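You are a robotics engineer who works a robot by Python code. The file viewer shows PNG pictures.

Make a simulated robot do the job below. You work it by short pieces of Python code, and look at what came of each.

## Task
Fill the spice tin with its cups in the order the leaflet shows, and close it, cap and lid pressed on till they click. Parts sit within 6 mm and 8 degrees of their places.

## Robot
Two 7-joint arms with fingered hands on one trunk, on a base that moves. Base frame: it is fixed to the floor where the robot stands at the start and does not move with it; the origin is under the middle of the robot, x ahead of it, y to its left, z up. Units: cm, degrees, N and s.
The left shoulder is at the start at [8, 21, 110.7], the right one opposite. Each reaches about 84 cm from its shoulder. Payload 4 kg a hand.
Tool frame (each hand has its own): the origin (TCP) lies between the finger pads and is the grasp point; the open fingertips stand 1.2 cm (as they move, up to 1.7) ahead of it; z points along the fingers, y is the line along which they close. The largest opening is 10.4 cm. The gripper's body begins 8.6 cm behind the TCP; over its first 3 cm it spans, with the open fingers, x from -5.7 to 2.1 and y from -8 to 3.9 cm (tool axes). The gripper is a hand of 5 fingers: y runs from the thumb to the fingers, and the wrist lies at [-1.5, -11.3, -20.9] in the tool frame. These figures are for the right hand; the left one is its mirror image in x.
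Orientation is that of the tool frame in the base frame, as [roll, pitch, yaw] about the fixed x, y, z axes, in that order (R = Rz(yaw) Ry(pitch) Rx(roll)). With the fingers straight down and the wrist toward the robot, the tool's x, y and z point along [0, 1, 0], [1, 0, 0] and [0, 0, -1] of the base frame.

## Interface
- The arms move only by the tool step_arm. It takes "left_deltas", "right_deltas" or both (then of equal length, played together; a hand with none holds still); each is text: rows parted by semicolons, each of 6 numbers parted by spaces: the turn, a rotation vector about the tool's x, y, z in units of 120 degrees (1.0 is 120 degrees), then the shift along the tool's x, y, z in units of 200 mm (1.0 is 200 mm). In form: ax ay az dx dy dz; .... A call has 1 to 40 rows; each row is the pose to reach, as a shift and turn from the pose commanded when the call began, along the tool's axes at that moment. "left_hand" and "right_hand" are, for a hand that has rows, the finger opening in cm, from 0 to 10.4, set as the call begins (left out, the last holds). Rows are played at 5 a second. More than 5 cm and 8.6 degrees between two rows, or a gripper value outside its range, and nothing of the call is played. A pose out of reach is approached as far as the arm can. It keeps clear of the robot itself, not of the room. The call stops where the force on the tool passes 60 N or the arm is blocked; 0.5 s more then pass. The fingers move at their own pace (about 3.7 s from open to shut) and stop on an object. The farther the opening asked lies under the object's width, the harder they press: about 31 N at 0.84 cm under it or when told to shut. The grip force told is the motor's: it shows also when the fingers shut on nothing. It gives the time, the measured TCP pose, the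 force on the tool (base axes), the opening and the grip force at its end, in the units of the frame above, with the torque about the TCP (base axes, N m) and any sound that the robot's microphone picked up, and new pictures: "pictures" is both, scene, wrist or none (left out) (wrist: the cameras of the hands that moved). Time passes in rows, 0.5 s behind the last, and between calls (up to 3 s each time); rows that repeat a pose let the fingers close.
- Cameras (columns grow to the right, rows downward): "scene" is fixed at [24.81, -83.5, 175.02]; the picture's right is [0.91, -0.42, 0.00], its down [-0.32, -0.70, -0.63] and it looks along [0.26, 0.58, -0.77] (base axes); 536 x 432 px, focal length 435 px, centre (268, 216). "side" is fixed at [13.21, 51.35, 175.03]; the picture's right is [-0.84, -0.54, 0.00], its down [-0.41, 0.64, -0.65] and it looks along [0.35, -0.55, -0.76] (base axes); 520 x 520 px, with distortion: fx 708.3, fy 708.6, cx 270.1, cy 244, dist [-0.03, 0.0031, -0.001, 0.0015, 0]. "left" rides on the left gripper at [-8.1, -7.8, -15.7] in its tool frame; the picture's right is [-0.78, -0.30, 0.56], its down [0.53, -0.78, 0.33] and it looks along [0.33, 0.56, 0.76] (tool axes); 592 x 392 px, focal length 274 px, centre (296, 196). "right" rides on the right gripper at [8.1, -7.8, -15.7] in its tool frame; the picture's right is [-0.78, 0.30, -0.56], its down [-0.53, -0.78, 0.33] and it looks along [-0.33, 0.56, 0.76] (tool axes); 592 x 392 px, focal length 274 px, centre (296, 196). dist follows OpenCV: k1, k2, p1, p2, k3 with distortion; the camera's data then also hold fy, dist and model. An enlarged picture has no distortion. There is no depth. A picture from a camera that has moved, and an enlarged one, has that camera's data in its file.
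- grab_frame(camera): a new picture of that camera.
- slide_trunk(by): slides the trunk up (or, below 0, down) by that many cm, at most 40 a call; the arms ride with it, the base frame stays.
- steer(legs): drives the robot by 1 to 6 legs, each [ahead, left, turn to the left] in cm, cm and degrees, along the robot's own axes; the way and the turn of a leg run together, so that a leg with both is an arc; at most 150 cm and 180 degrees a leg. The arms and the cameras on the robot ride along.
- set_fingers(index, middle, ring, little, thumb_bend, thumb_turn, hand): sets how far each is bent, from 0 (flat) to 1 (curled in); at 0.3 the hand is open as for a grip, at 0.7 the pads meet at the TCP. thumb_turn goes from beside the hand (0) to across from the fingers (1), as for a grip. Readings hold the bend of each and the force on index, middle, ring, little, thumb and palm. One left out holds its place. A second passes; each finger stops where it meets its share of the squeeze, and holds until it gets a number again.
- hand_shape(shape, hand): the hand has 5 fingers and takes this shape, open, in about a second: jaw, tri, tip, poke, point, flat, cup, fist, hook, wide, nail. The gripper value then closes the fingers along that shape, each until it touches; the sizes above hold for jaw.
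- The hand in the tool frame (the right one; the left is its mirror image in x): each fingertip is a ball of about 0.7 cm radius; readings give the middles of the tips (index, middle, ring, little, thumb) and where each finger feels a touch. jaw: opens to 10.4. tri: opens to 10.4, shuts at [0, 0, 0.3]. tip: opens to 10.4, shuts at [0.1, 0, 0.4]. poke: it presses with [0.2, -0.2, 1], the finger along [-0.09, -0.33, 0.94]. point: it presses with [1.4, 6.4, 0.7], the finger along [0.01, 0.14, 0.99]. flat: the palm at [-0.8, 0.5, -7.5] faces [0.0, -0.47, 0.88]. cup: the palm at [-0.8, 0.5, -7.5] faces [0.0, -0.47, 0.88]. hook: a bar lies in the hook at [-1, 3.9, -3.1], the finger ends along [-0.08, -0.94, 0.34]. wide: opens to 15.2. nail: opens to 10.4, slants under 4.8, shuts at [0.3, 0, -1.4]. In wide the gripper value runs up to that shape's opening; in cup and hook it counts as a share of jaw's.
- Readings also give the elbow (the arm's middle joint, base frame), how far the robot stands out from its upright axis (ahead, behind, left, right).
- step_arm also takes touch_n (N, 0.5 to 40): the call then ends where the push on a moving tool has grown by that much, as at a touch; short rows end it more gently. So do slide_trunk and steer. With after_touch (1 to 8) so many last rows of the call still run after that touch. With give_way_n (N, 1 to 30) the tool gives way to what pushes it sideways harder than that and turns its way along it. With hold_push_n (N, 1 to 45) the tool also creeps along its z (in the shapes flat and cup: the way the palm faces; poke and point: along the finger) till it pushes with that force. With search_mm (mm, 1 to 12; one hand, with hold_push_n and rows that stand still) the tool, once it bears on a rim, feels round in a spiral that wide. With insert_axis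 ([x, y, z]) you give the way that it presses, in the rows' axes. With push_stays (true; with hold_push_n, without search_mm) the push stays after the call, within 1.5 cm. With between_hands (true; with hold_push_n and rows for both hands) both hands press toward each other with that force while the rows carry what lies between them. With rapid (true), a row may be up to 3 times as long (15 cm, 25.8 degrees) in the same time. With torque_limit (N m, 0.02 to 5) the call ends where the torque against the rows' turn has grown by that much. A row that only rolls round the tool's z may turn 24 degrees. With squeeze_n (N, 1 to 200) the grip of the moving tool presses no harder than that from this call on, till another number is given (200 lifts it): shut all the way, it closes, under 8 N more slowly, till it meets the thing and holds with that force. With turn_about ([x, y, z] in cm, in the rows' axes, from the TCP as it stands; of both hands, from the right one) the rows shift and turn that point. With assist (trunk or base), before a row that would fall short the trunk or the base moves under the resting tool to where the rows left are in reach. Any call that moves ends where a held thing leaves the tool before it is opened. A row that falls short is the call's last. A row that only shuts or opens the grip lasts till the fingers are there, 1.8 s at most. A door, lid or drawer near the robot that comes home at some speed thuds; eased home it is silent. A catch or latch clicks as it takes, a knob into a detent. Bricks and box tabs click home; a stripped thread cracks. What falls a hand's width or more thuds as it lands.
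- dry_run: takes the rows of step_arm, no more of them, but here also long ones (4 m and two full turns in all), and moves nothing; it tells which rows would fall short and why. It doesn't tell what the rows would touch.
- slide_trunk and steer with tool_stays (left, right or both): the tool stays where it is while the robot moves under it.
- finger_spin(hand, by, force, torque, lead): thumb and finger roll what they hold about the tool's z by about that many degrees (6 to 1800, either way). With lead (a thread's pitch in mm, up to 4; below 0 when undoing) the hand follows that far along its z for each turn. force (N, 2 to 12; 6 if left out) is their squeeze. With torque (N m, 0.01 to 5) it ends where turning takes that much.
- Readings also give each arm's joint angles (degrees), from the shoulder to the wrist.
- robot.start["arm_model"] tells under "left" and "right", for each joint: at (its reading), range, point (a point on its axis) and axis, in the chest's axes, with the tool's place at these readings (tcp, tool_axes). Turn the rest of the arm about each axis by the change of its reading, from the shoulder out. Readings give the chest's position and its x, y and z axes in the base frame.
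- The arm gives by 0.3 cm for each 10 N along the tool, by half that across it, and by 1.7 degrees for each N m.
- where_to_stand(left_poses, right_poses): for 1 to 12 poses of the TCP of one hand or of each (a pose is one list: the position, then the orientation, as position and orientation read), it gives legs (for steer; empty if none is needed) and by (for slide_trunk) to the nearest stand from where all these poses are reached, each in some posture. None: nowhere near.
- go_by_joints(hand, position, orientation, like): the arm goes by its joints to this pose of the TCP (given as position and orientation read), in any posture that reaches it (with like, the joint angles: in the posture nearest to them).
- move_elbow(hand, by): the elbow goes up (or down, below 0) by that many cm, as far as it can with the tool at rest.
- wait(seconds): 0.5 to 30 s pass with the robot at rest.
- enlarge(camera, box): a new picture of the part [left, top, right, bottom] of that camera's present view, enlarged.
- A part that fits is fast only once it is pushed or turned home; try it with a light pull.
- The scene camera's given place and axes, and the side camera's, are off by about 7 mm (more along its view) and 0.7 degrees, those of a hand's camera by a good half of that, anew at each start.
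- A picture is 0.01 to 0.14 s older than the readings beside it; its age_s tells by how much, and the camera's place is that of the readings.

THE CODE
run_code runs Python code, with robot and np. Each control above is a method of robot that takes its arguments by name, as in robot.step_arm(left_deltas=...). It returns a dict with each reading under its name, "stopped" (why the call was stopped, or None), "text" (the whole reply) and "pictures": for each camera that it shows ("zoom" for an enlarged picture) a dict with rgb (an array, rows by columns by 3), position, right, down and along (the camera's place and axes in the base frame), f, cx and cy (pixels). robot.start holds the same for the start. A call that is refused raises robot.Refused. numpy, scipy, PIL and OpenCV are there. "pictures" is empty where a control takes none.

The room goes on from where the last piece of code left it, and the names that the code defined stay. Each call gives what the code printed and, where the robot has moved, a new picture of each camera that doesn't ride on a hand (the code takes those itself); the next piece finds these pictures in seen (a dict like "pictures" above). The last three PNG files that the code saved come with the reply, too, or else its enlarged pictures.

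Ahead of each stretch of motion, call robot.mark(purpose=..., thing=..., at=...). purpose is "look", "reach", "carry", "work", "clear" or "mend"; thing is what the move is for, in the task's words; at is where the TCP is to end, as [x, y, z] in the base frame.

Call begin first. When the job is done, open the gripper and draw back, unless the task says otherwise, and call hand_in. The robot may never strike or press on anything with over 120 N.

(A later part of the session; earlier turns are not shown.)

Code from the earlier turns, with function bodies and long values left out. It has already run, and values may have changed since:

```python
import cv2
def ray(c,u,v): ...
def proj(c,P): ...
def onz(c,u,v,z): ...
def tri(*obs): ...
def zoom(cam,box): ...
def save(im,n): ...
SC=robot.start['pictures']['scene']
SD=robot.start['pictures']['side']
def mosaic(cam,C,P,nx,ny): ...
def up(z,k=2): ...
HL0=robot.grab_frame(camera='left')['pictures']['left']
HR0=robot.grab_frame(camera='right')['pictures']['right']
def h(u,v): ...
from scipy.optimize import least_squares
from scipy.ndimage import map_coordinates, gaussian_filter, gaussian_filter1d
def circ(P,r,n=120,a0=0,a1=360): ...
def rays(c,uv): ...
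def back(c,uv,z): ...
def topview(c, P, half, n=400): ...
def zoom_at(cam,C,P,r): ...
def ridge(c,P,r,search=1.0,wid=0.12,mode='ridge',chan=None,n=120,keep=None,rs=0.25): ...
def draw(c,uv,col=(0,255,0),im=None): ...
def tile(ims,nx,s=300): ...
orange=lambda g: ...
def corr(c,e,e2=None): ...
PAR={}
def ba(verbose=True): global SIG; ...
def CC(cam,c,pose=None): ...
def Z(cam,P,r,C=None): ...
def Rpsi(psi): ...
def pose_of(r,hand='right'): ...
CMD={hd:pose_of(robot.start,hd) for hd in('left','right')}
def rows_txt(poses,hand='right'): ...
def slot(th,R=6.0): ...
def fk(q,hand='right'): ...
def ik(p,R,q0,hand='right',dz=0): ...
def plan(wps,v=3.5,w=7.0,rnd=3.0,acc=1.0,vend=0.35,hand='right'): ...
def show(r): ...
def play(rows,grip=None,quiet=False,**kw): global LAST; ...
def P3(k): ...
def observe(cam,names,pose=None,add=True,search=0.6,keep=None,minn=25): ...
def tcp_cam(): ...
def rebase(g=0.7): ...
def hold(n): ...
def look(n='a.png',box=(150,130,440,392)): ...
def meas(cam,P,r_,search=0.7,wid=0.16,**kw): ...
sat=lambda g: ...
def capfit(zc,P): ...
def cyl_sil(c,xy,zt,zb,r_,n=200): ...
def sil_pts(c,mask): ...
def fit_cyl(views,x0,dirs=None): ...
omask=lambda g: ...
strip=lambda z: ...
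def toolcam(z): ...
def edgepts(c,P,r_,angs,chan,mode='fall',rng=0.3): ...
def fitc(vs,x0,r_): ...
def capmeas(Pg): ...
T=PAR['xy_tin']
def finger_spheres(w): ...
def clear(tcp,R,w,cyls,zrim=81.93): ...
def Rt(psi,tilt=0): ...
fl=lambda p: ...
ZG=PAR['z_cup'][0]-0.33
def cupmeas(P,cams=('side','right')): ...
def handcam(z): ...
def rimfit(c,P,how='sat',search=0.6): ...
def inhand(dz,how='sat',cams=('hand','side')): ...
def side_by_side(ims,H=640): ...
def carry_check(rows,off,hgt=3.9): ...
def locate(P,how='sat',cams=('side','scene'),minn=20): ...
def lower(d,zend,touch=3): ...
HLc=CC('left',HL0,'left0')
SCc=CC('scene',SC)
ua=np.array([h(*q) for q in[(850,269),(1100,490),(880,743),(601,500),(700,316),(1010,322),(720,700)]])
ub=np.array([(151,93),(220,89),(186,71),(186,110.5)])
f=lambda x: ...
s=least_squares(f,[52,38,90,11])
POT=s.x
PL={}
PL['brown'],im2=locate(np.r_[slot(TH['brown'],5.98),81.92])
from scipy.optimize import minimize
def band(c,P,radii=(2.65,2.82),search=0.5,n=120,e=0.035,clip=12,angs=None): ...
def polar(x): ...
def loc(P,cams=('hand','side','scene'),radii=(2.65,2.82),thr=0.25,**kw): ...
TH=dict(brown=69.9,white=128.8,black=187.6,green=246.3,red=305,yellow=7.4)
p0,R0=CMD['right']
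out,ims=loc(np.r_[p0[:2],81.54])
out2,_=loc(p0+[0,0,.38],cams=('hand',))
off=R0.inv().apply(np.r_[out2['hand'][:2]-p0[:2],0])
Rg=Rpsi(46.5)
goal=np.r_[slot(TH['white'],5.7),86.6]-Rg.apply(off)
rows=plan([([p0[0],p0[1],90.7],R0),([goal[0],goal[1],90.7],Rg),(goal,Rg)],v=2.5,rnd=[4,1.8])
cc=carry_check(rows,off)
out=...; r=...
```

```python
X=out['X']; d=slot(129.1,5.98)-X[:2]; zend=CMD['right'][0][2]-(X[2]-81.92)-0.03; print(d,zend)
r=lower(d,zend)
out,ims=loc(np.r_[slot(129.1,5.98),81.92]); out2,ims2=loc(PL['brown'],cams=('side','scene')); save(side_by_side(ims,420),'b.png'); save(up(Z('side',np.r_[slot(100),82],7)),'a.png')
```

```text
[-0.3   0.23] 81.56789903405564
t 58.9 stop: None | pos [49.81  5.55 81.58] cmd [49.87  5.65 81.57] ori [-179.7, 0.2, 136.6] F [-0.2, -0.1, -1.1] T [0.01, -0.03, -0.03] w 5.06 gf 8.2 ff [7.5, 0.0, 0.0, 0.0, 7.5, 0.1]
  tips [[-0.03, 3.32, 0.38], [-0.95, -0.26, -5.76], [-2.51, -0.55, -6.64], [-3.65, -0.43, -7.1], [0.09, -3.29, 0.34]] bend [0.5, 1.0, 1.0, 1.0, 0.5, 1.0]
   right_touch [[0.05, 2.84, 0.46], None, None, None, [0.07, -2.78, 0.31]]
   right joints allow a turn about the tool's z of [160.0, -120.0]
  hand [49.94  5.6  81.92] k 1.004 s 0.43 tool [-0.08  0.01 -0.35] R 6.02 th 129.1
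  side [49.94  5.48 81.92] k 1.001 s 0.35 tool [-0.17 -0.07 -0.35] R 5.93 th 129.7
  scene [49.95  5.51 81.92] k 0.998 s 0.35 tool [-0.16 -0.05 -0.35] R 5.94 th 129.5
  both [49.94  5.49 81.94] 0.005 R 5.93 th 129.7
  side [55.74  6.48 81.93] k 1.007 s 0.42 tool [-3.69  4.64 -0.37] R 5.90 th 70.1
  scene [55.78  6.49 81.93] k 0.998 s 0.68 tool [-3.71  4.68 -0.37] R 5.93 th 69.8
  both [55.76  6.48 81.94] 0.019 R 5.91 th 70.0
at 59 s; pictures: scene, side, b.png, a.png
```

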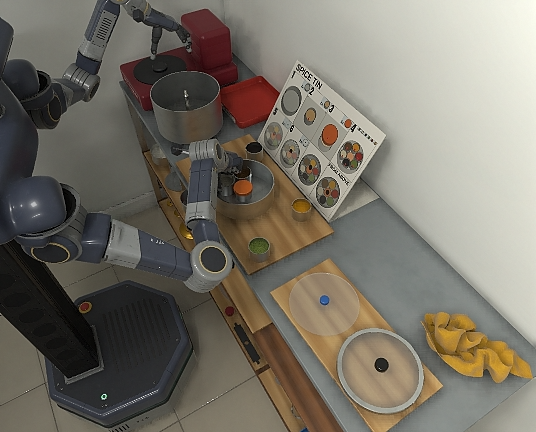

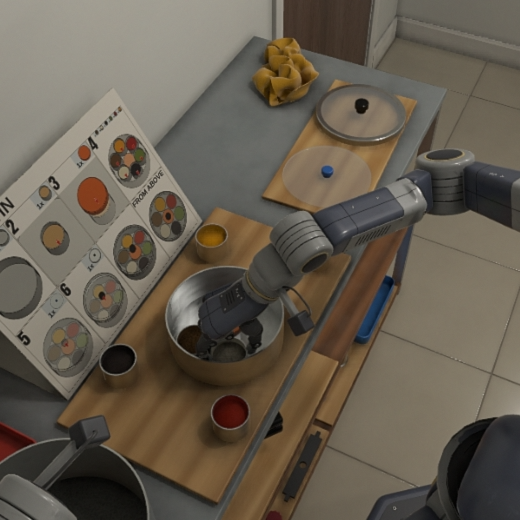

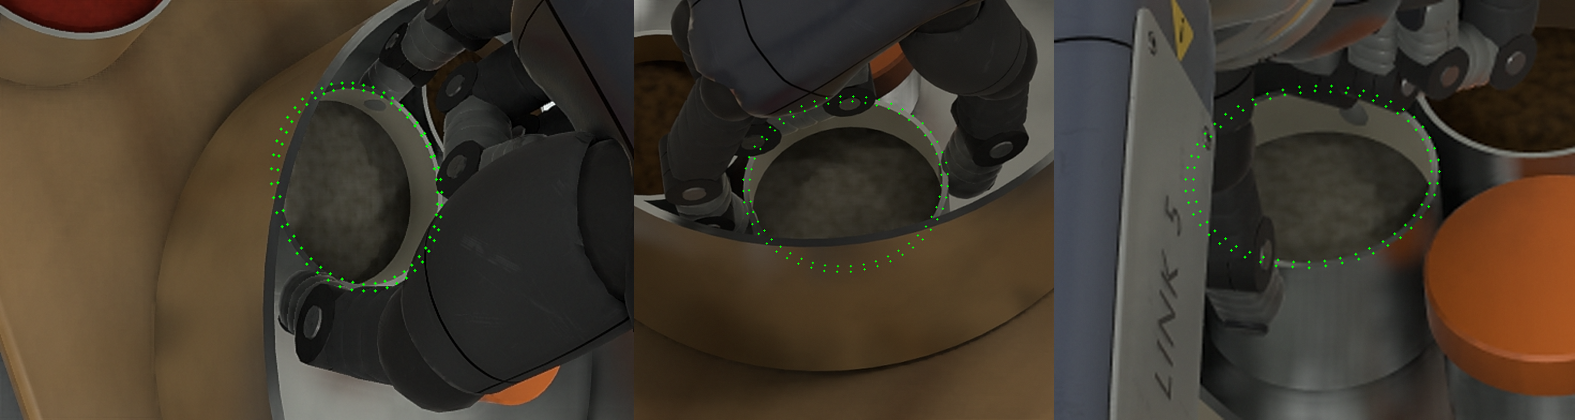

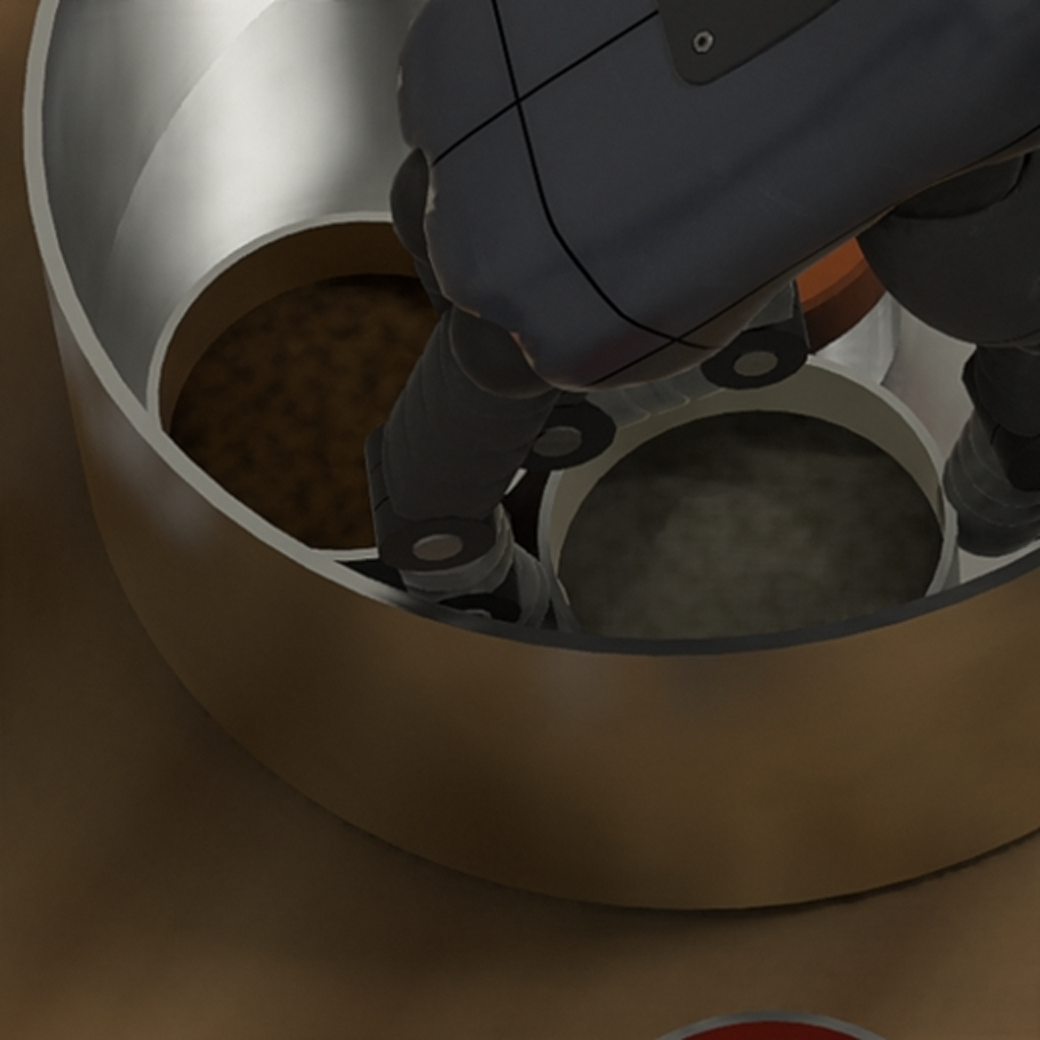

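```python
def release(name,w=6.1,dz=0.05):
    p0,R0=CMD['right']; robot.mark(purpose='clear',thing=name,at=fl(p0-[0,0,dz]))
    return play([(p0-[0,0,dz],R0)],grip=w)
def reach(k,Rg,ox=0.0,zg=None,w=7.8):
    p0,R0=CMD['right']; Rl=Rpsi(Rg.as_euler('ZYX',degrees=True)[0]-90)
    ball=np.r_[PAR['xy_'+k],(zg or ZG+0.08)-0.35]-Rl.apply([ox,-0.08,0]); goal=ball-Rg.apply([0,0,0.35])
    robot.mark(purpose='reach',thing=k+' spice cup',at=fl(goal))
    rows=plan([([p0[0],p0[1],88.3],R0),([goal[0],goal[1],88.3],Rg),(goal+[0,0,3],Rg)],v=2.8,w=w,rnd=[2.6,3.5],vend=0.6)
    t=robot.dry_run(right_deltas=rows_txt(rows+[(goal,Rg)]))['text']
    assert t.startswith('every row'),t
    r=play(rows,quiet=True); assert not r['stopped'],r['text']
    out,_=loc(P3(k)[0],cams=('hand',)); d=np.r_[np.clip(out['hand'][:2]-PAR['xy_'+k],-.3,.3)*0.5,0]
    return play(plan([(goal+d,Rg)],v=1.2),grip=6.7)
r=release('white spice cup')
out,ims=loc(np.r_[slot(129.5,5.95),81.92],cams=('side','scene'))
if max(r['right_finger forces'])<0.6:
    r=reach('black',Rpsi(48),ox=-0.03)
    out,ims=loc(P3('black')[0]); save(side_by_side(ims,420),'a.png'); rebase(0)
    out,ims=loc(np.r_[slot(129.5,5.95),81.93],cams=('side','scene')); out2,ims2=loc(PL['brown'],cams=('side','scene')); save(side_by_side(ims+ims2,350),'b.png')
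```

```text
t 60.2 stop: None | pos [49.78  5.56 81.55] cmd [49.87  5.65 81.52] ori [-179.7, 0.2, 136.6] F [0.1, 0.3, 0.9] T [0.01, -0.01, 0.01] w 6.02 gf 0.1 ff [0.0, 0.1, 0.0, 0.0, 0.0, 0.0]
  tips [[-0.01, 3.8, 0.4], [-0.93, -0.31, -5.01], [-2.51, -0.64, -5.85], [-3.66, -0.68, -6.53], [-0.07, -3.85, 0.3]] bend [0.46, 0.95, 0.98, 0.99, 0.47, 1.0]
   right joints allow a turn about the tool's z of [160.0, -120.0]
  side [49.92  5.5  81.92] k 1.001 s 0.38 tool [-0.13 -0.07 -0.4 ] R 5.96 th 129.8
  scene [49.93  5.51 81.92] k 0.999 s 0.34 tool [-0.14 -0.05 -0.4 ] R 5.96 th 129.6
  both [49.92  5.5  81.93] 0.008 R 5.96 th 129.8
  hand [63.88 15.46 81.54] k 1.003 s 0.85 tool [-0.16  0.    2.75] R 17.72 th 55.1
t 64.5 stop: None | pos [63.8  15.64 81.23] cmd [63.83 15.55 81.29] ori [-179.9, -0.1, 137.9] F [0.0, -0.1, -0.7] T [-0.01, 0.02, -0.01] w 6.54 gf 0.1 ff [0.0, 0.1, 0.0, 0.0, 0.0, 0.1]
  tips [[-0.01, 4.01, 0.37], [-0.9, -0.41, -4.79], [-2.46, -0.76, -5.61], [-3.67, -0.8, -6.24], [-0.01, -4.1, 0.23]] bend [0.44, 0.93, 0.95, 0.96, 0.45, 1.0]
   right joints allow a turn about the tool's z of [70.0, -20.0]
  hand [63.89 15.52 81.54] k 1.005 s 0.75 tool [-0.06  0.02 -0.25] R 17.78 th 55.2
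  side [63.73 15.48 81.54] k 0.999 s 0.76 tool [ 0.03 -0.11 -0.25] R 17.66 th 55.5
  scene [63.71 15.49 81.54] k 1.005 s 0.48 tool [ 0.05 -0.13 -0.25] R 17.65 th 55.6
  both [63.72 15.49 81.55] 0.011 R 17.66 th 55.6
reading [63.8  15.64 81.23] by cam [63.8  15.57 81.23] cmd [63.83 15.55 81.29]
  side [49.92  5.49 81.93] k 1.000 s 0.60 tool [  3.61 -16.78  -0.64] R 5.95 th 129.8
  scene [49.92  5.51 81.93] k 1.002 s 0.48 tool [  3.62 -16.77  -0.64] R 5.96 th 129.8
  both [49.92  5.5  81.94] 0.0 R 5.96 th 129.8
  side [55.76  6.48 81.93] k 0.999 s 0.67 tool [ -0.07 -12.14  -0.65] R 5.91 th 70.0
  scene [55.77  6.5  81.93] k 1.001 s 0.88 tool [ -0.07 -12.12  -0.65] R 5.93 th 69.9
  both [55.76  6.48 81.94] 0.008 R 5.92 th 70.0
at 65 s; pictures: scene, side, a.png, b.png
```

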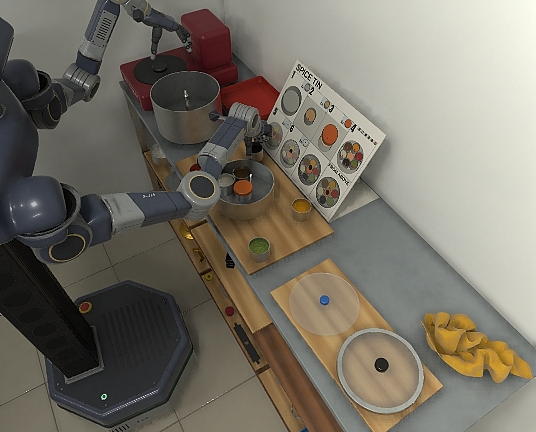

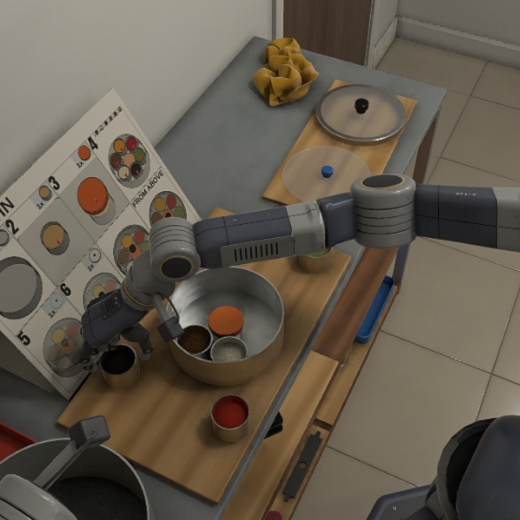

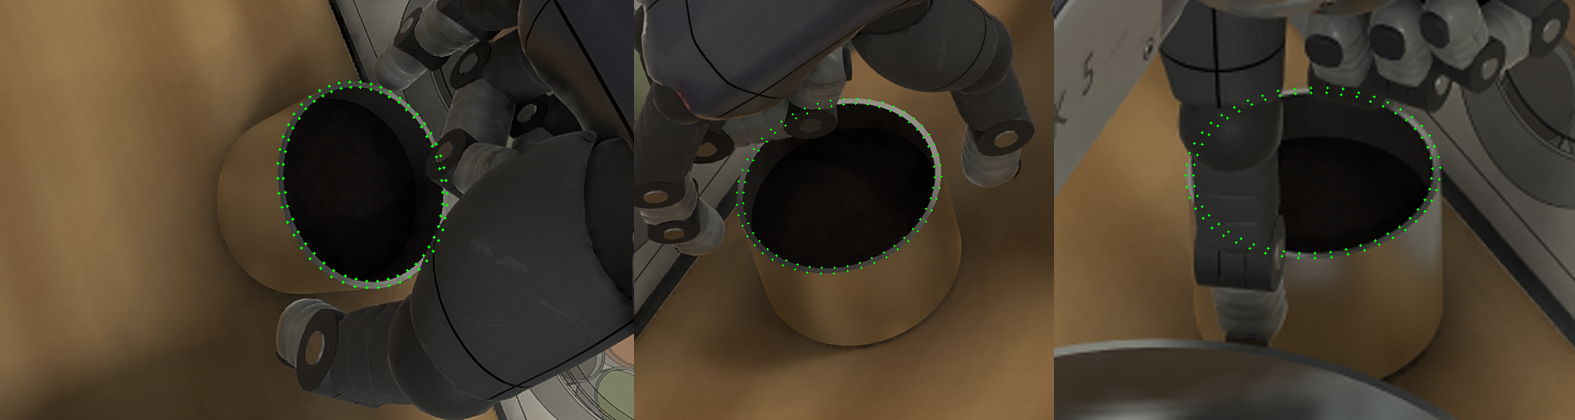

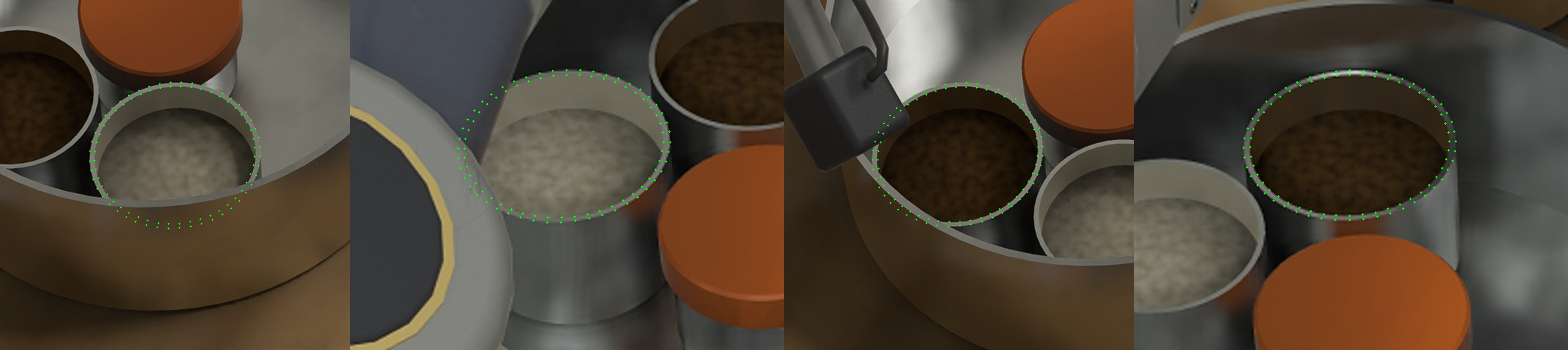

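```python
PL['white']=out['X']; PL['brown']=out2['X']
TH=dict(brown=70,white=129.8,black=188.3,green=246.8,red=305.3,yellow=7.6)
def pinch_carry(k,Rg,rnd=(4,3),Rh=5.75,sq=8,maxoff=0.45):
    global DZ
    r=play(hold(1),grip=0,squeeze_n=sq)
    p0,R0=CMD['right']; DZ=81.54-p0[2]+0.08; out,ims=loc(p0+[0,0,DZ],cams=('hand',),search=0.7); save(ims[0],'c.png')
    off=R0.inv().apply(out['hand']-p0)
    goal=np.r_[slot(TH[k],Rh),86.95]-Rg.apply(off)
    rows=plan([([p0[0],p0[1],90.7],R0),([goal[0],goal[1],90.7],Rg),(goal,Rg)],v=2.5,w=7.5,rnd=list(rnd)); cc=carry_check(rows,off); print(off,len(rows),cc)
    t=robot.dry_run(right_deltas=rows_txt(rows+[(goal-[0,0,5],Rg)]))['text']; assert t.startswith('every row'),t
    assert 4.6<r['right_grip_width']<5.6 and np.linalg.norm((out['hand']-p0)[:2])<maxoff and cc>0.35
    robot.mark(purpose='carry',thing=k+' spice cup',at=fl(np.r_[slot(TH[k],5.98),81.93]-Rg.apply(off)))
    r=play(rows); out,ims2=loc(np.r_[slot(TH[k],Rh),86.95]); rebase(0); save(side_by_side(ims2,420),'b.png'); return out
out=pinch_carry('black',Rpsi(106))
```

```text
t 66.0 stop: None | pos [63.79 15.62 81.26] cmd [63.83 15.55 81.29] ori [-179.9, -0.1, 137.9] F [-0.7, -0.3, 0.4] T [0.01, 0.0, -0.01] w 5.02 gf 8.2 ff [7.3, 0.0, 0.0, 0.1, 7.5, 0.0]
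  tips [[0.01, 3.19, 0.42], [-0.93, -0.36, -5.32], [-2.52, -0.7, -6.11], [-3.56, -0.81, -6.61], [-0.02, -3.42, 0.34]] bend [0.5, 0.97, 0.99, 0.99, 0.51, 1.0]
   left_mean force [0.04, -0.27, -0.13]
   right_mean force [0.13, 0.26, 0.18]
   right_touch [[-0.04, 2.85, 0.37], None, None, None, [0.04, -2.74, 0.28]]
   right joints allow a turn about the tool's z of [70.0, -20.0]
  hand [63.76 15.51 81.62] k 0.997 s 0.67 tool [ 0.03 -0.08 -0.33] R 17.70 th 55.5
[ 0.03 -0.08 -0.33] 17 0.49
t 69.8 stop: None | pos [48.08  0.15 86.5 ] cmd [48.05  0.18 86.62] ori [-179.7, -0.3, -163.9] F [-0.1, -1.0, -1.0] T [0.04, -0.03, 0.02] w 4.97 gf 8.0 ff [8.0, 0.0, 0.1, 0.0, 8.0, 0.0]
  tips [[0.01, 3.19, 0.42], [-0.88, -0.24, -5.89], [-2.49, -0.47, -6.63], [-3.68, -0.49, -7.08], [0.13, -3.39, 0.3]] bend [0.5, 1.0, 1.0, 1.0, 0.51, 1.0]
   right_touch [[0.05, 2.8, 0.41], None, None, None, [0.07, -2.86, 0.29]]
   right joints allow a turn about the tool's z of [220.0, -110.0]
  hand [48.02  0.07 86.95] k 0.996 s 0.68 tool [ 0.06 -0.1  -0.33] R 5.78 th 188.5
  side [48.02  0.15 86.95] k 1.007 s 0.42 tool [ 0.04 -0.02 -0.33] R 5.77 th 187.7
  scene [47.98 -0.02 86.95] k 0.990 s 0.31 tool [ 0.12 -0.17 -0.33] R 5.83 th 189.3
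  both [48.03  0.09 86.85] 0.024 R 5.76 th 188.3
reading [48.08  0.15 86.5 ] by cam [47.98  0.05 86.55] cmd [48.05  0.18 86.62]
at 70 s; pictures: scene, side, c.png, b.png
```

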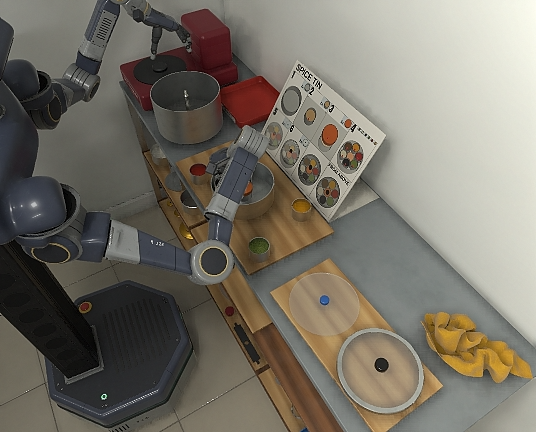

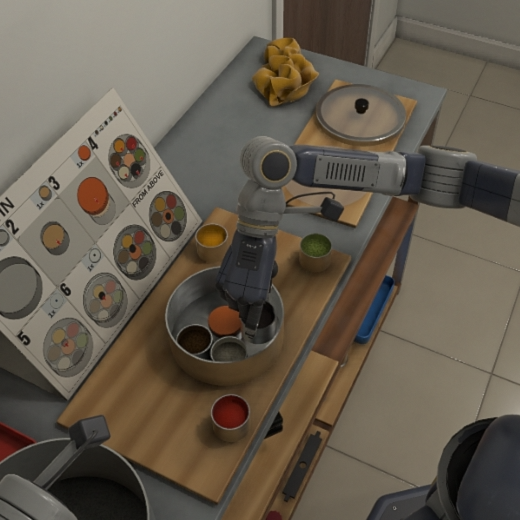

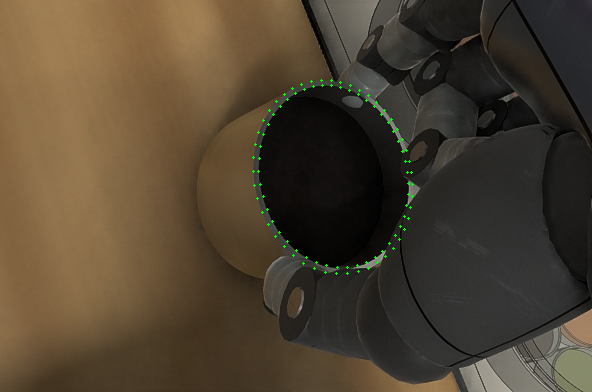

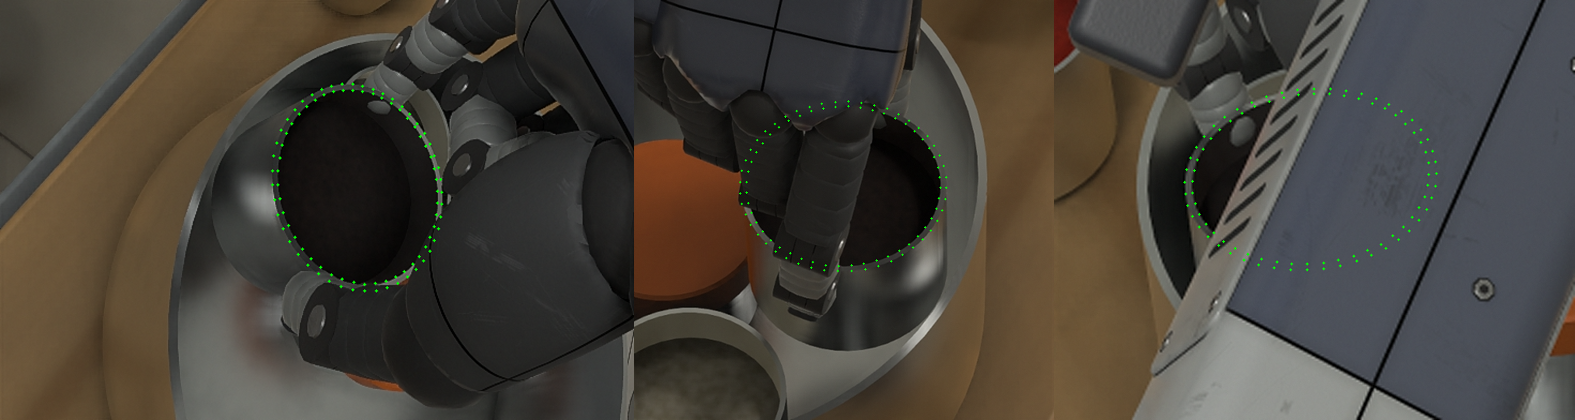

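```python
X=out['X']; d=slot(188.4,5.98)-X[:2]; zend=CMD['right'][0][2]-(X[2]-81.93)-0.05; print(d,zend)
r=lower(d,zend)
out,ims=loc(np.r_[slot(188.4,5.98),81.93]); out2,ims2=loc(PL['white'],cams=('side','scene')); save(side_by_side(ims,420),'b.png'); save(up(Z('side',np.r_[slot(160),82],7)),'a.png')
```

```text
[-0.21 -0.04] 81.64915467437159
t 72.8 stop: None | pos [47.72  0.13 81.8 ] cmd [47.84  0.14 81.65] ori [-179.7, -0.2, -163.9] F [-0.2, -0.3, -0.8] T [0.0, -0.01, 0.01] w 4.96 gf 7.6 ff [7.6, 0.1, 0.0, 0.0, 7.6, 0.0]
  tips [[0.01, 3.19, 0.42], [-0.88, -0.24, -5.89], [-2.49, -0.47, -6.63], [-3.68, -0.49, -7.08], [-0.09, -3.35, 0.27]] bend [0.5, 1.0, 1.0, 1.0, 0.5, 1.0]
   right_touch [[-0.05, 2.75, 0.42], None, None, None, [0.06, -2.74, 0.26]]
   right joints allow a turn about the tool's z of [140.0, -110.0]
  hand [47.89  0.07 81.93] k 1.001 s 0.54 tool [-0.03 -0.08 -0.28] R 5.91 th 188.3
  side [47.83  0.07 81.93] k 1.005 s 0.33 tool [ 0.03 -0.06 -0.28] R 5.97 th 188.2
  scene [47.85  0.03 81.93] k 0.991 s 0.24 tool [ 0.01 -0.11 -0.28] R 5.95 th 188.6
  side [49.9   5.51 81.94] k 1.004 s 0.59 tool [-3.46  4.59 -0.29] R 5.98 th 129.9
  scene [50.03  5.32 81.94] k 0.995 s 0.18 tool [-3.54  4.37 -0.29] R 5.75 th 130.1
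at 73 s; pictures: scene, side, b.png, a.png
```

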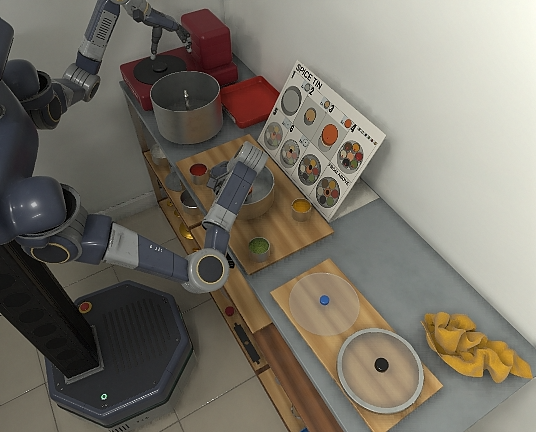

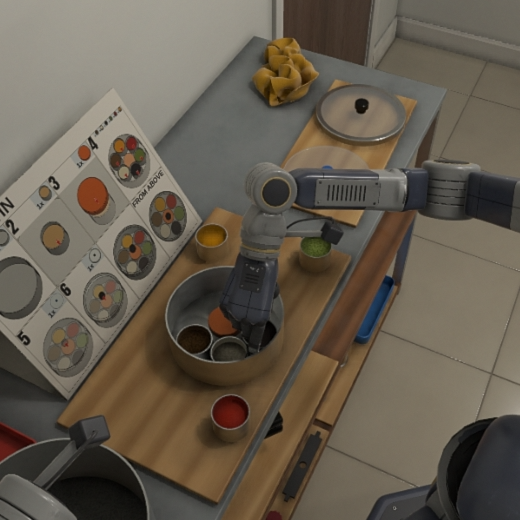

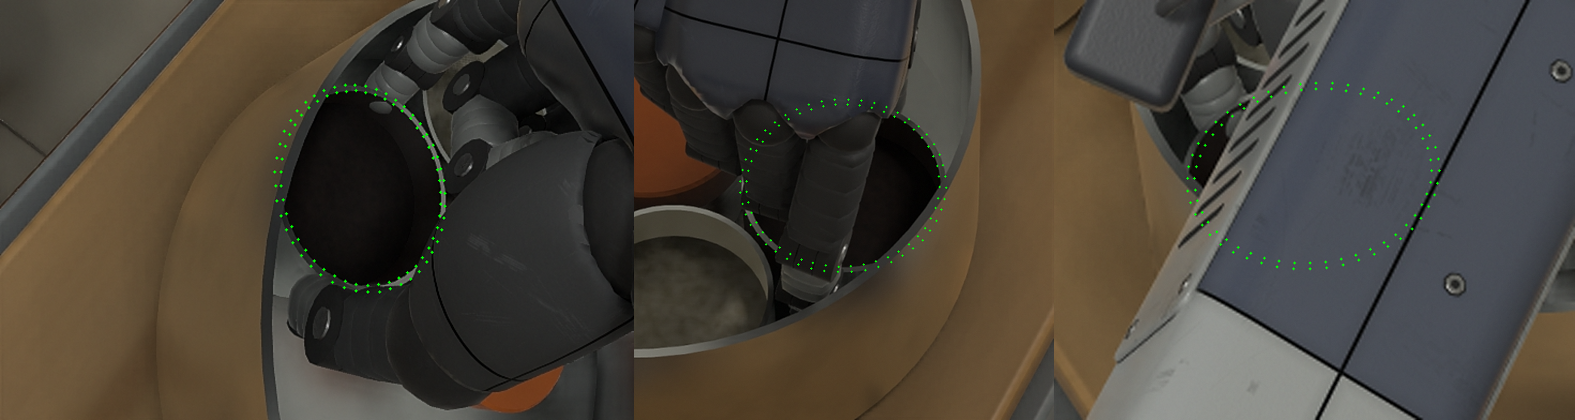

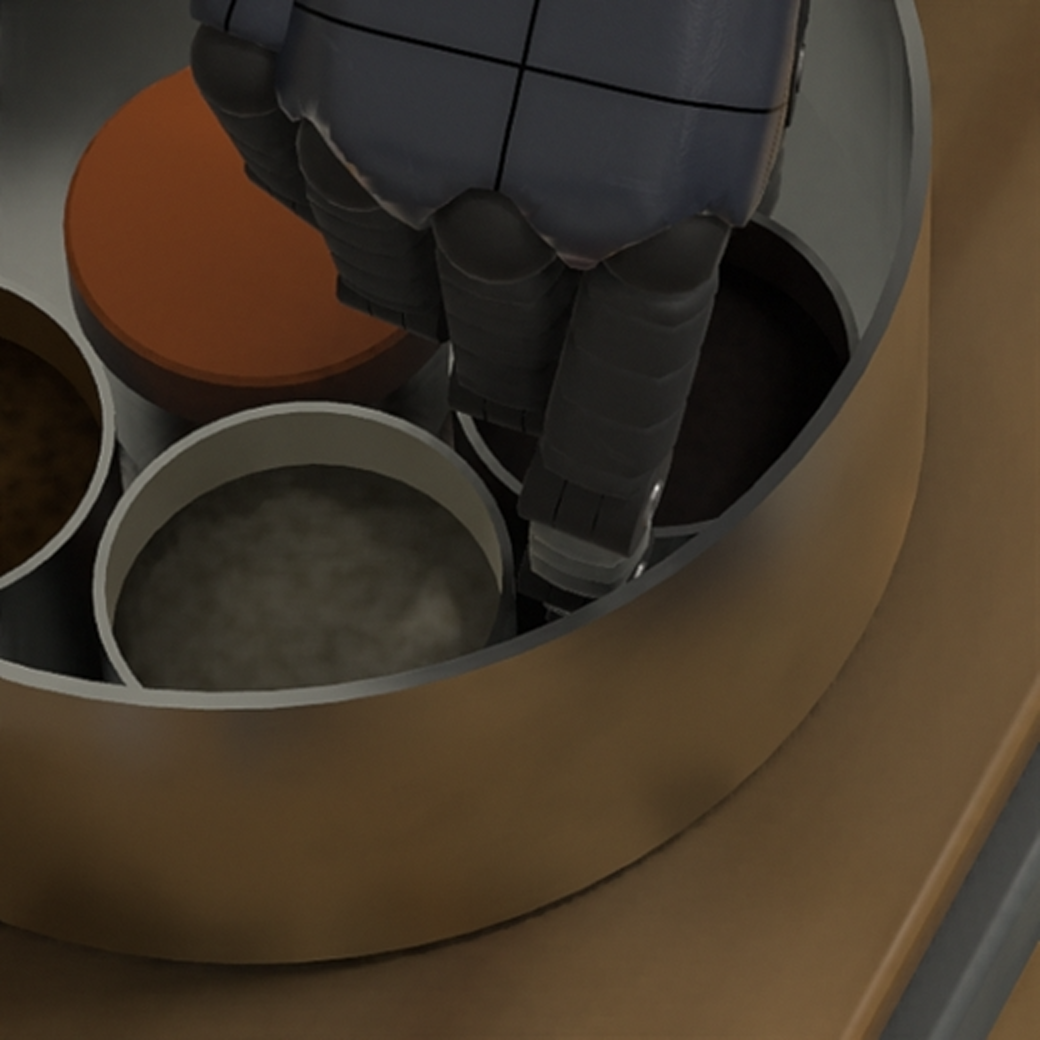

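```python
r=release('black spice cup',dz=0.07)
if max(r['right_finger forces'])<0.6:
    r=reach('green',Rt(0,6),ox=0.25,w=8.2)
    out,ims=loc(P3('green')[0]); save(side_by_side(ims,420),'a.png'); rebase(0)
    out,ims=loc(np.r_[slot(188.3,5.97),81.93],cams=('side','scene')); out2,ims2=loc(PL['white'],cams=('side','scene')); save(side_by_side(ims+ims2,350),'b.png')
```

```text
t 74.1 stop: None | pos [47.83  0.14 81.58] cmd [47.84  0.14 81.58] ori [-179.7, -0.2, -163.9] F [0.6, 0.0, 0.6] T [-0.03, 0.02, 0.03] w 6.35 gf 0.1 ff [0.0, 0.2, 0.0, 0.0, 0.0, 0.1]
  tips [[-0.04, 3.75, 0.36], [-0.93, -0.39, -4.9], [-2.46, -0.69, -5.88], [-3.67, -0.95, -6.49], [0.01, -3.87, 0.27]] bend [0.46, 0.94, 0.98, 0.99, 0.45, 1.0]
   right joints allow a turn about the tool's z of [140.0, -110.0]
  hand [ 49.45 -20.52  81.54] k 0.997 s 0.76 tool [ 0.25 -0.1   2.75] R 21.87 th 258.7
t 79.5 stop: None | pos [ 49.67 -20.78  81.36] cmd [ 49.54 -20.75  81.28] ori [-179.7, 6.2, 90.3] F [-0.2, -0.2, -0.6] T [-0.01, 0.0, 0.04] w 6.85 gf 0.2 ff [0.0, 0.0, 0.0, 0.0, 0.1, 0.1]
  tips [[-0.01, 3.98, 0.43], [-0.85, -0.38, -4.68], [-2.49, -0.69, -5.48], [-3.56, -0.9, -6.28], [-0.04, -4.13, 0.28]] bend [0.44, 0.93, 0.95, 0.97, 0.44, 1.0]
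   right joints allow a turn about the tool's z of [50.0, -210.0]
  hand [ 49.48 -20.66  81.54] k 1.006 s 0.68 tool [ 0.1  -0.06 -0.25] R 22.00 th 258.9
  side [ 49.47 -20.56  81.54] k 1.002 s 0.52 tool [ 0.2  -0.07 -0.25] R 21.90 th 258.8
  scene [ 49.48 -20.55  81.54] k 1.004 s 0.62 tool [ 0.2  -0.06 -0.25] R 21.89 th 258.8
  both [ 49.48 -20.55  81.54] 0.003 R 21.90 th 258.8
reading [ 49.67 -20.78  81.36] by cam [ 49.54 -20.71  81.24] cmd [ 49.54 -20.75  81.28]
  side [47.83  0.08 81.93] k 0.997 s 0.72 tool [20.84 -1.71 -0.65] R 5.96 th 188.1
  scene [47.8   0.1  81.93] k 1.003 s 0.63 tool [20.85 -1.74 -0.65] R 5.99 th 187.9
  both [47.81  0.09 81.94] 0.013 R 5.98 th 188.0
  side [49.91  5.51 81.94] k 1.004 s 0.63 tool [26.26  0.37 -0.66] R 5.97 th 129.9
  scene [49.91  5.5  81.94] k 1.004 s 0.64 tool [26.25  0.37 -0.66] R 5.96 th 129.9
  both [49.91  5.5  81.93] 0.002 R 5.97 th 129.9
at 80 s; pictures: scene, side, a.png, b.png
```

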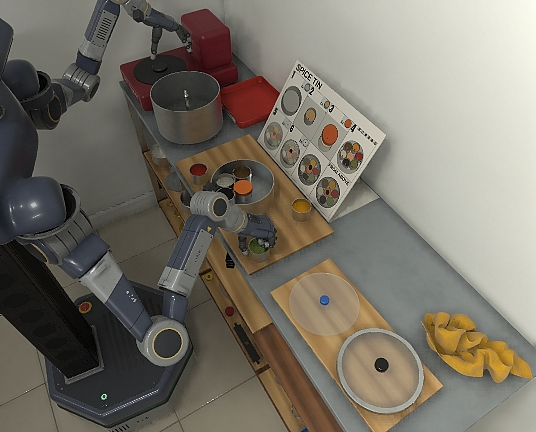

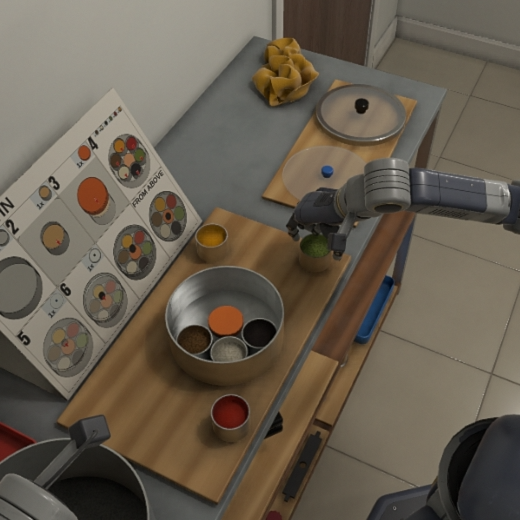

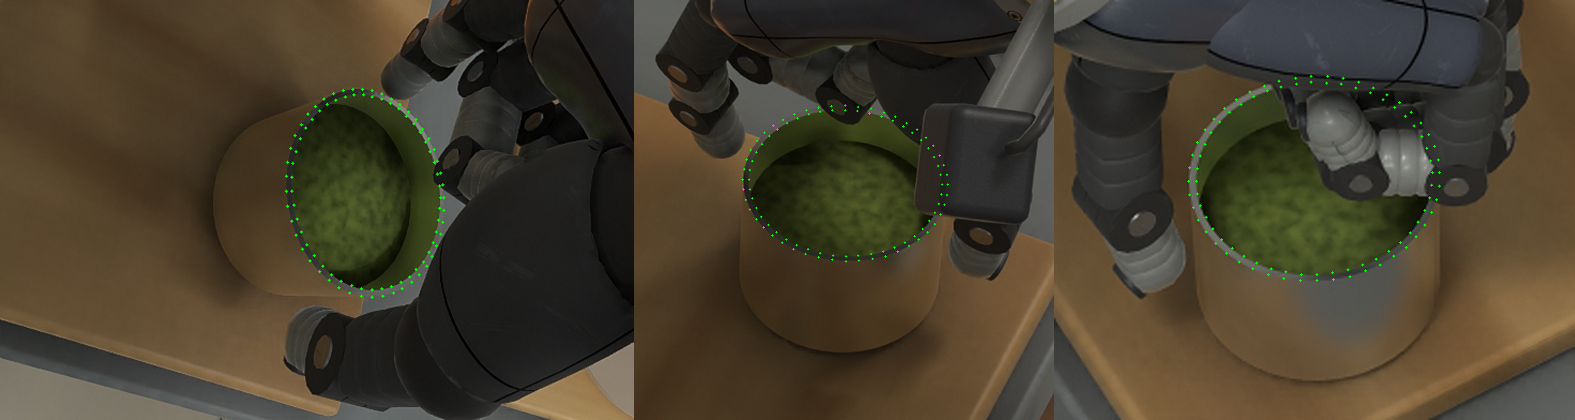

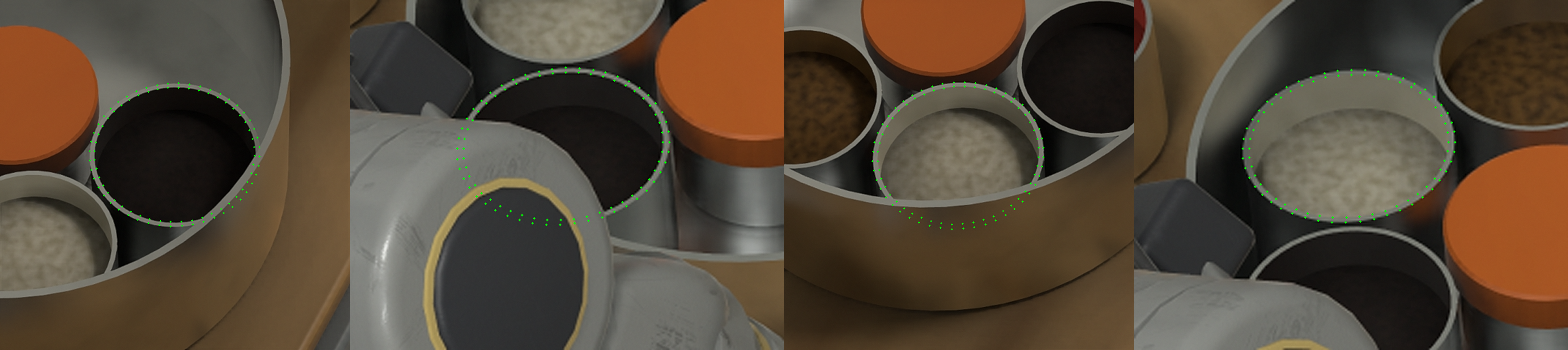

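```python
PL['black']=out['X']
out=pinch_carry('green',Rt(-13.5,6),rnd=(4,1.8))
print(LAST['right_joint angles'])
```

```text
t 81.0 stop: None | pos [ 49.67 -20.8   81.38] cmd [ 49.54 -20.75  81.28] ori [-179.8, 6.2, 90.3] F [0.1, 0.5, 0.7] T [-0.01, -0.01, -0.03] w 5.03 gf 8.2 ff [7.1, 0.0, 0.1, 0.1, 7.3, 0.0]
  tips [[0.05, 3.19, 0.35], [-0.87, -0.41, -5.19], [-2.4, -0.73, -5.98], [-3.54, -0.87, -6.69], [0.0, -3.35, 0.33]] bend [0.5, 0.96, 0.98, 0.99, 0.5, 1.0]
   left_mean force [-0.02, 0.02, 0.21]
   right_mean force [0.19, 0.01, -0.03]
   right_touch [[0.02, 2.65, 0.43], None, None, None, [-0.14, -2.89, 0.27]]
   right joints allow a turn about the tool's z of [50.0, -210.0]
  hand [ 49.38 -20.56  81.62] k 0.997 s 0.69 tool [ 0.2  -0.16 -0.34] R 21.92 th 258.5
[ 0.16 -0.16 -0.36] 14 0.49
t 84.3 stop: None | pos [51.48 -4.55 86.54] cmd [51.57 -4.59 86.61] ori [180.0, 6.0, 76.7] F [0.4, -0.5, -1.1] T [0.02, 0.01, -0.02] w 5.01 gf 7.7 ff [7.2, 0.0, 0.0, 0.0, 7.2, 0.1]
  tips [[0.05, 3.19, 0.35], [-0.84, -0.27, -5.96], [-2.52, -0.51, -6.48], [-3.7, -0.5, -7.15], [0.0, -3.35, 0.33]] bend [0.5, 1.0, 1.0, 1.0, 0.5, 1.0]
   right_touch [[0.07, 2.69, 0.38], None, None, None, [-0.09, -2.9, 0.25]]
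   right joints allow a turn about the tool's z of [110.0, -170.0]
  hand [51.48 -4.35 86.95] k 0.999 s 0.73 tool [ 0.21 -0.15 -0.34] R 5.73 th 246.8
  side [51.38 -4.35 86.95] k 0.998 s 0.24 tool [ 0.19 -0.24 -0.34] R 5.77 th 246.0
  scene [51.39 -4.54 86.95] k 0.998 s 0.63 tool [ 0.   -0.19 -0.34] R 5.95 th 246.8
reading [51.48 -4.55 86.54] by cam [51.52 -4.67 86.49] cmd [51.57 -4.59 86.61]
[11.9, 62.0, -68.3, 94.2, 21.8, -107.9, 68.9]
at 84 s; pictures: scene, side, c.png, b.png
```

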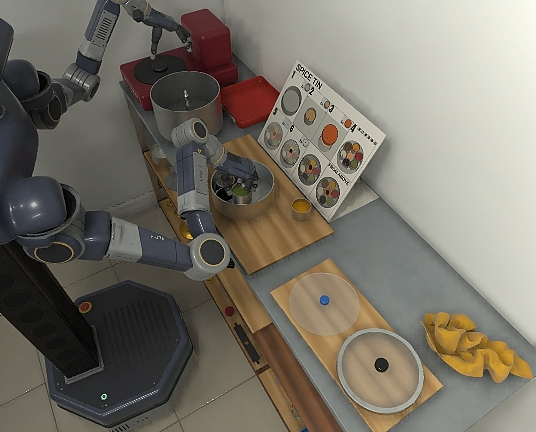

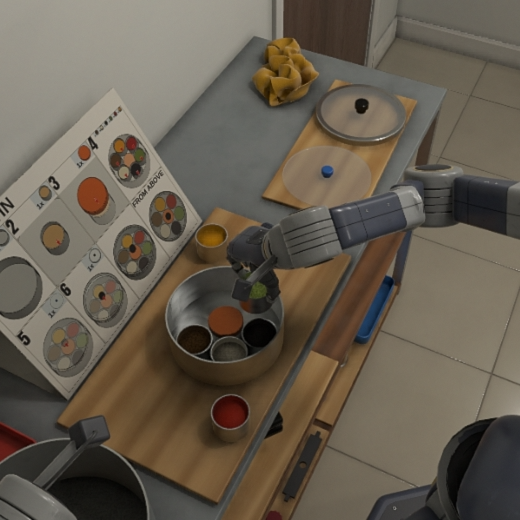

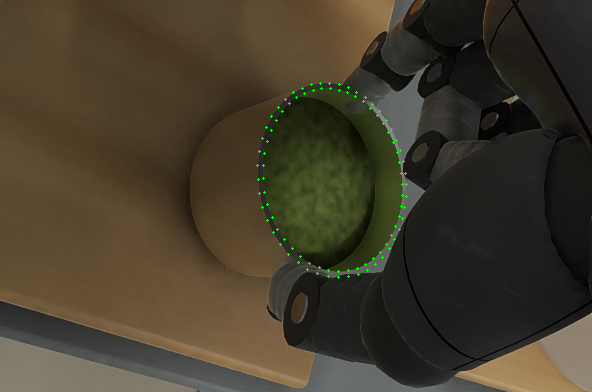

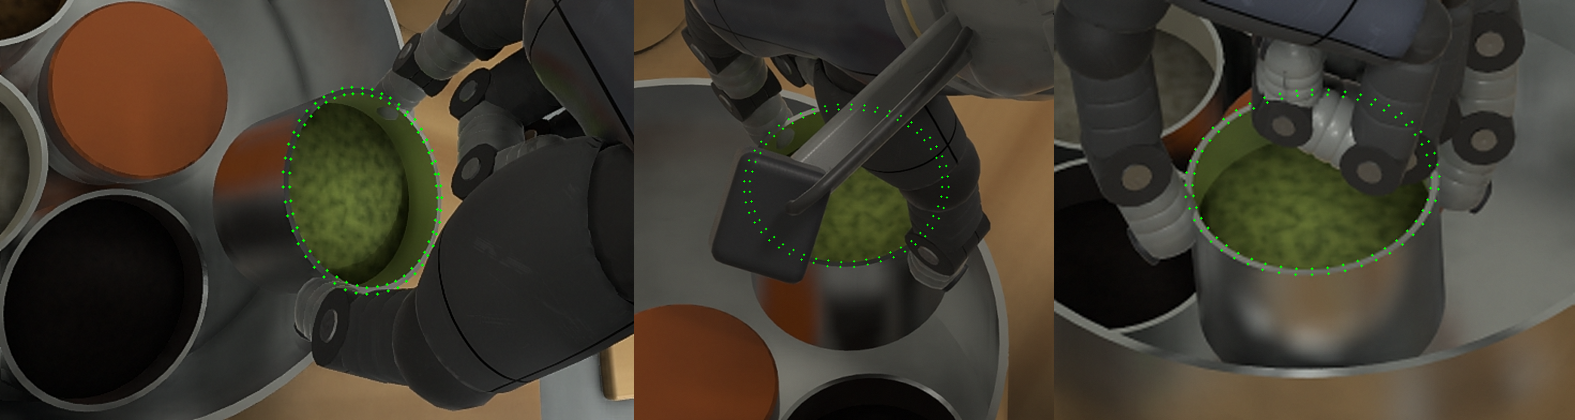

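```python
def both(out):
    obs=[(c,*proj(c,out[k])) for k,c in(('side',CC('side',SD)),('scene',CC('scene',SC)))]
    X,e=tri(*obs); print('both',X,round(e[0],3),polar(X)); return X
X=both(out); o3,_=loc(PL['black'],cams=('hand',)); print('hand-cam offset',o3['hand']-PL['black'])
d=slot(246.7,5.98)-X[:2]; zend=CMD['right'][0][2]-(X[2]-81.93)-0.05; print(d,zend)
r=lower(d,zend)
out,ims=loc(np.r_[slot(246.7,5.98),81.93]); out2,ims2=loc(PL['black'],cams=('side','scene')); save(side_by_side(ims,420),'b.png'); save(up(Z('scene',np.r_[slot(230),83],7)),'a.png')
```

```text
both [51.43 -4.43 86.82] 0.005 R 5.82 th 246.7
  hand [47.89  0.13 81.94] k 1.004 s 0.85 tool [ 3.73 -4.68  4.67] R 5.90 th 187.7
hand-cam offset [0.08 0.04 0.  ]
[-0.06 -0.14] 81.67082393570064
t 87.2 stop: None | pos [51.6  -4.69 81.74] cmd [51.51 -4.73 81.67] ori [-180.0, 5.9, 76.7] F [0.8, 0.1, 0.5] T [0.0, 0.01, 0.02] w 5.01 gf 7.9 ff [7.1, 0.0, 0.1, 0.1, 7.2, 0.0]
  tips [[0.05, 3.19, 0.35], [-0.84, -0.27, -5.96], [-2.48, -0.41, -6.51], [-3.7, -0.5, -7.15], [0.19, -3.4, 0.32]] bend [0.5, 1.0, 1.0, 1.0, 0.5, 1.0]
   right_touch [[0.03, 2.68, 0.41], None, None, None, [0.03, -2.85, 0.32]]
   right joints allow a turn about the tool's z of [120.0, -180.0]
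  hand [51.45 -4.49 81.93] k 1.001 s 0.74 tool [ 0.22 -0.12 -0.26] R 5.88 th 247.1
  side [51.48 -4.56 81.93] k 1.005 s 0.27 tool [ 0.16 -0.07 -0.26] R 5.93 th 247.6
  scene [51.54 -4.45 81.93] k 1.000 s 0.33 tool [ 0.28 -0.04 -0.26] R 5.81 th 247.8
  both [51.48 -4.53 82.  ] 0.035 R 5.90 th 247.6
  side [47.81  0.09 81.94] k 1.001 s 0.63 tool [ 3.82 -4.72 -0.27] R 5.99 th 188.0
  scene [47.83  0.11 81.94] k 0.995 s 0.54 tool [ 3.84 -4.7  -0.27] R 5.96 th 187.9
  both [47.82  0.09 81.95] 0.012 R 5.98 th 188.0
at 87 s; pictures: scene, side, b.png, a.png
```

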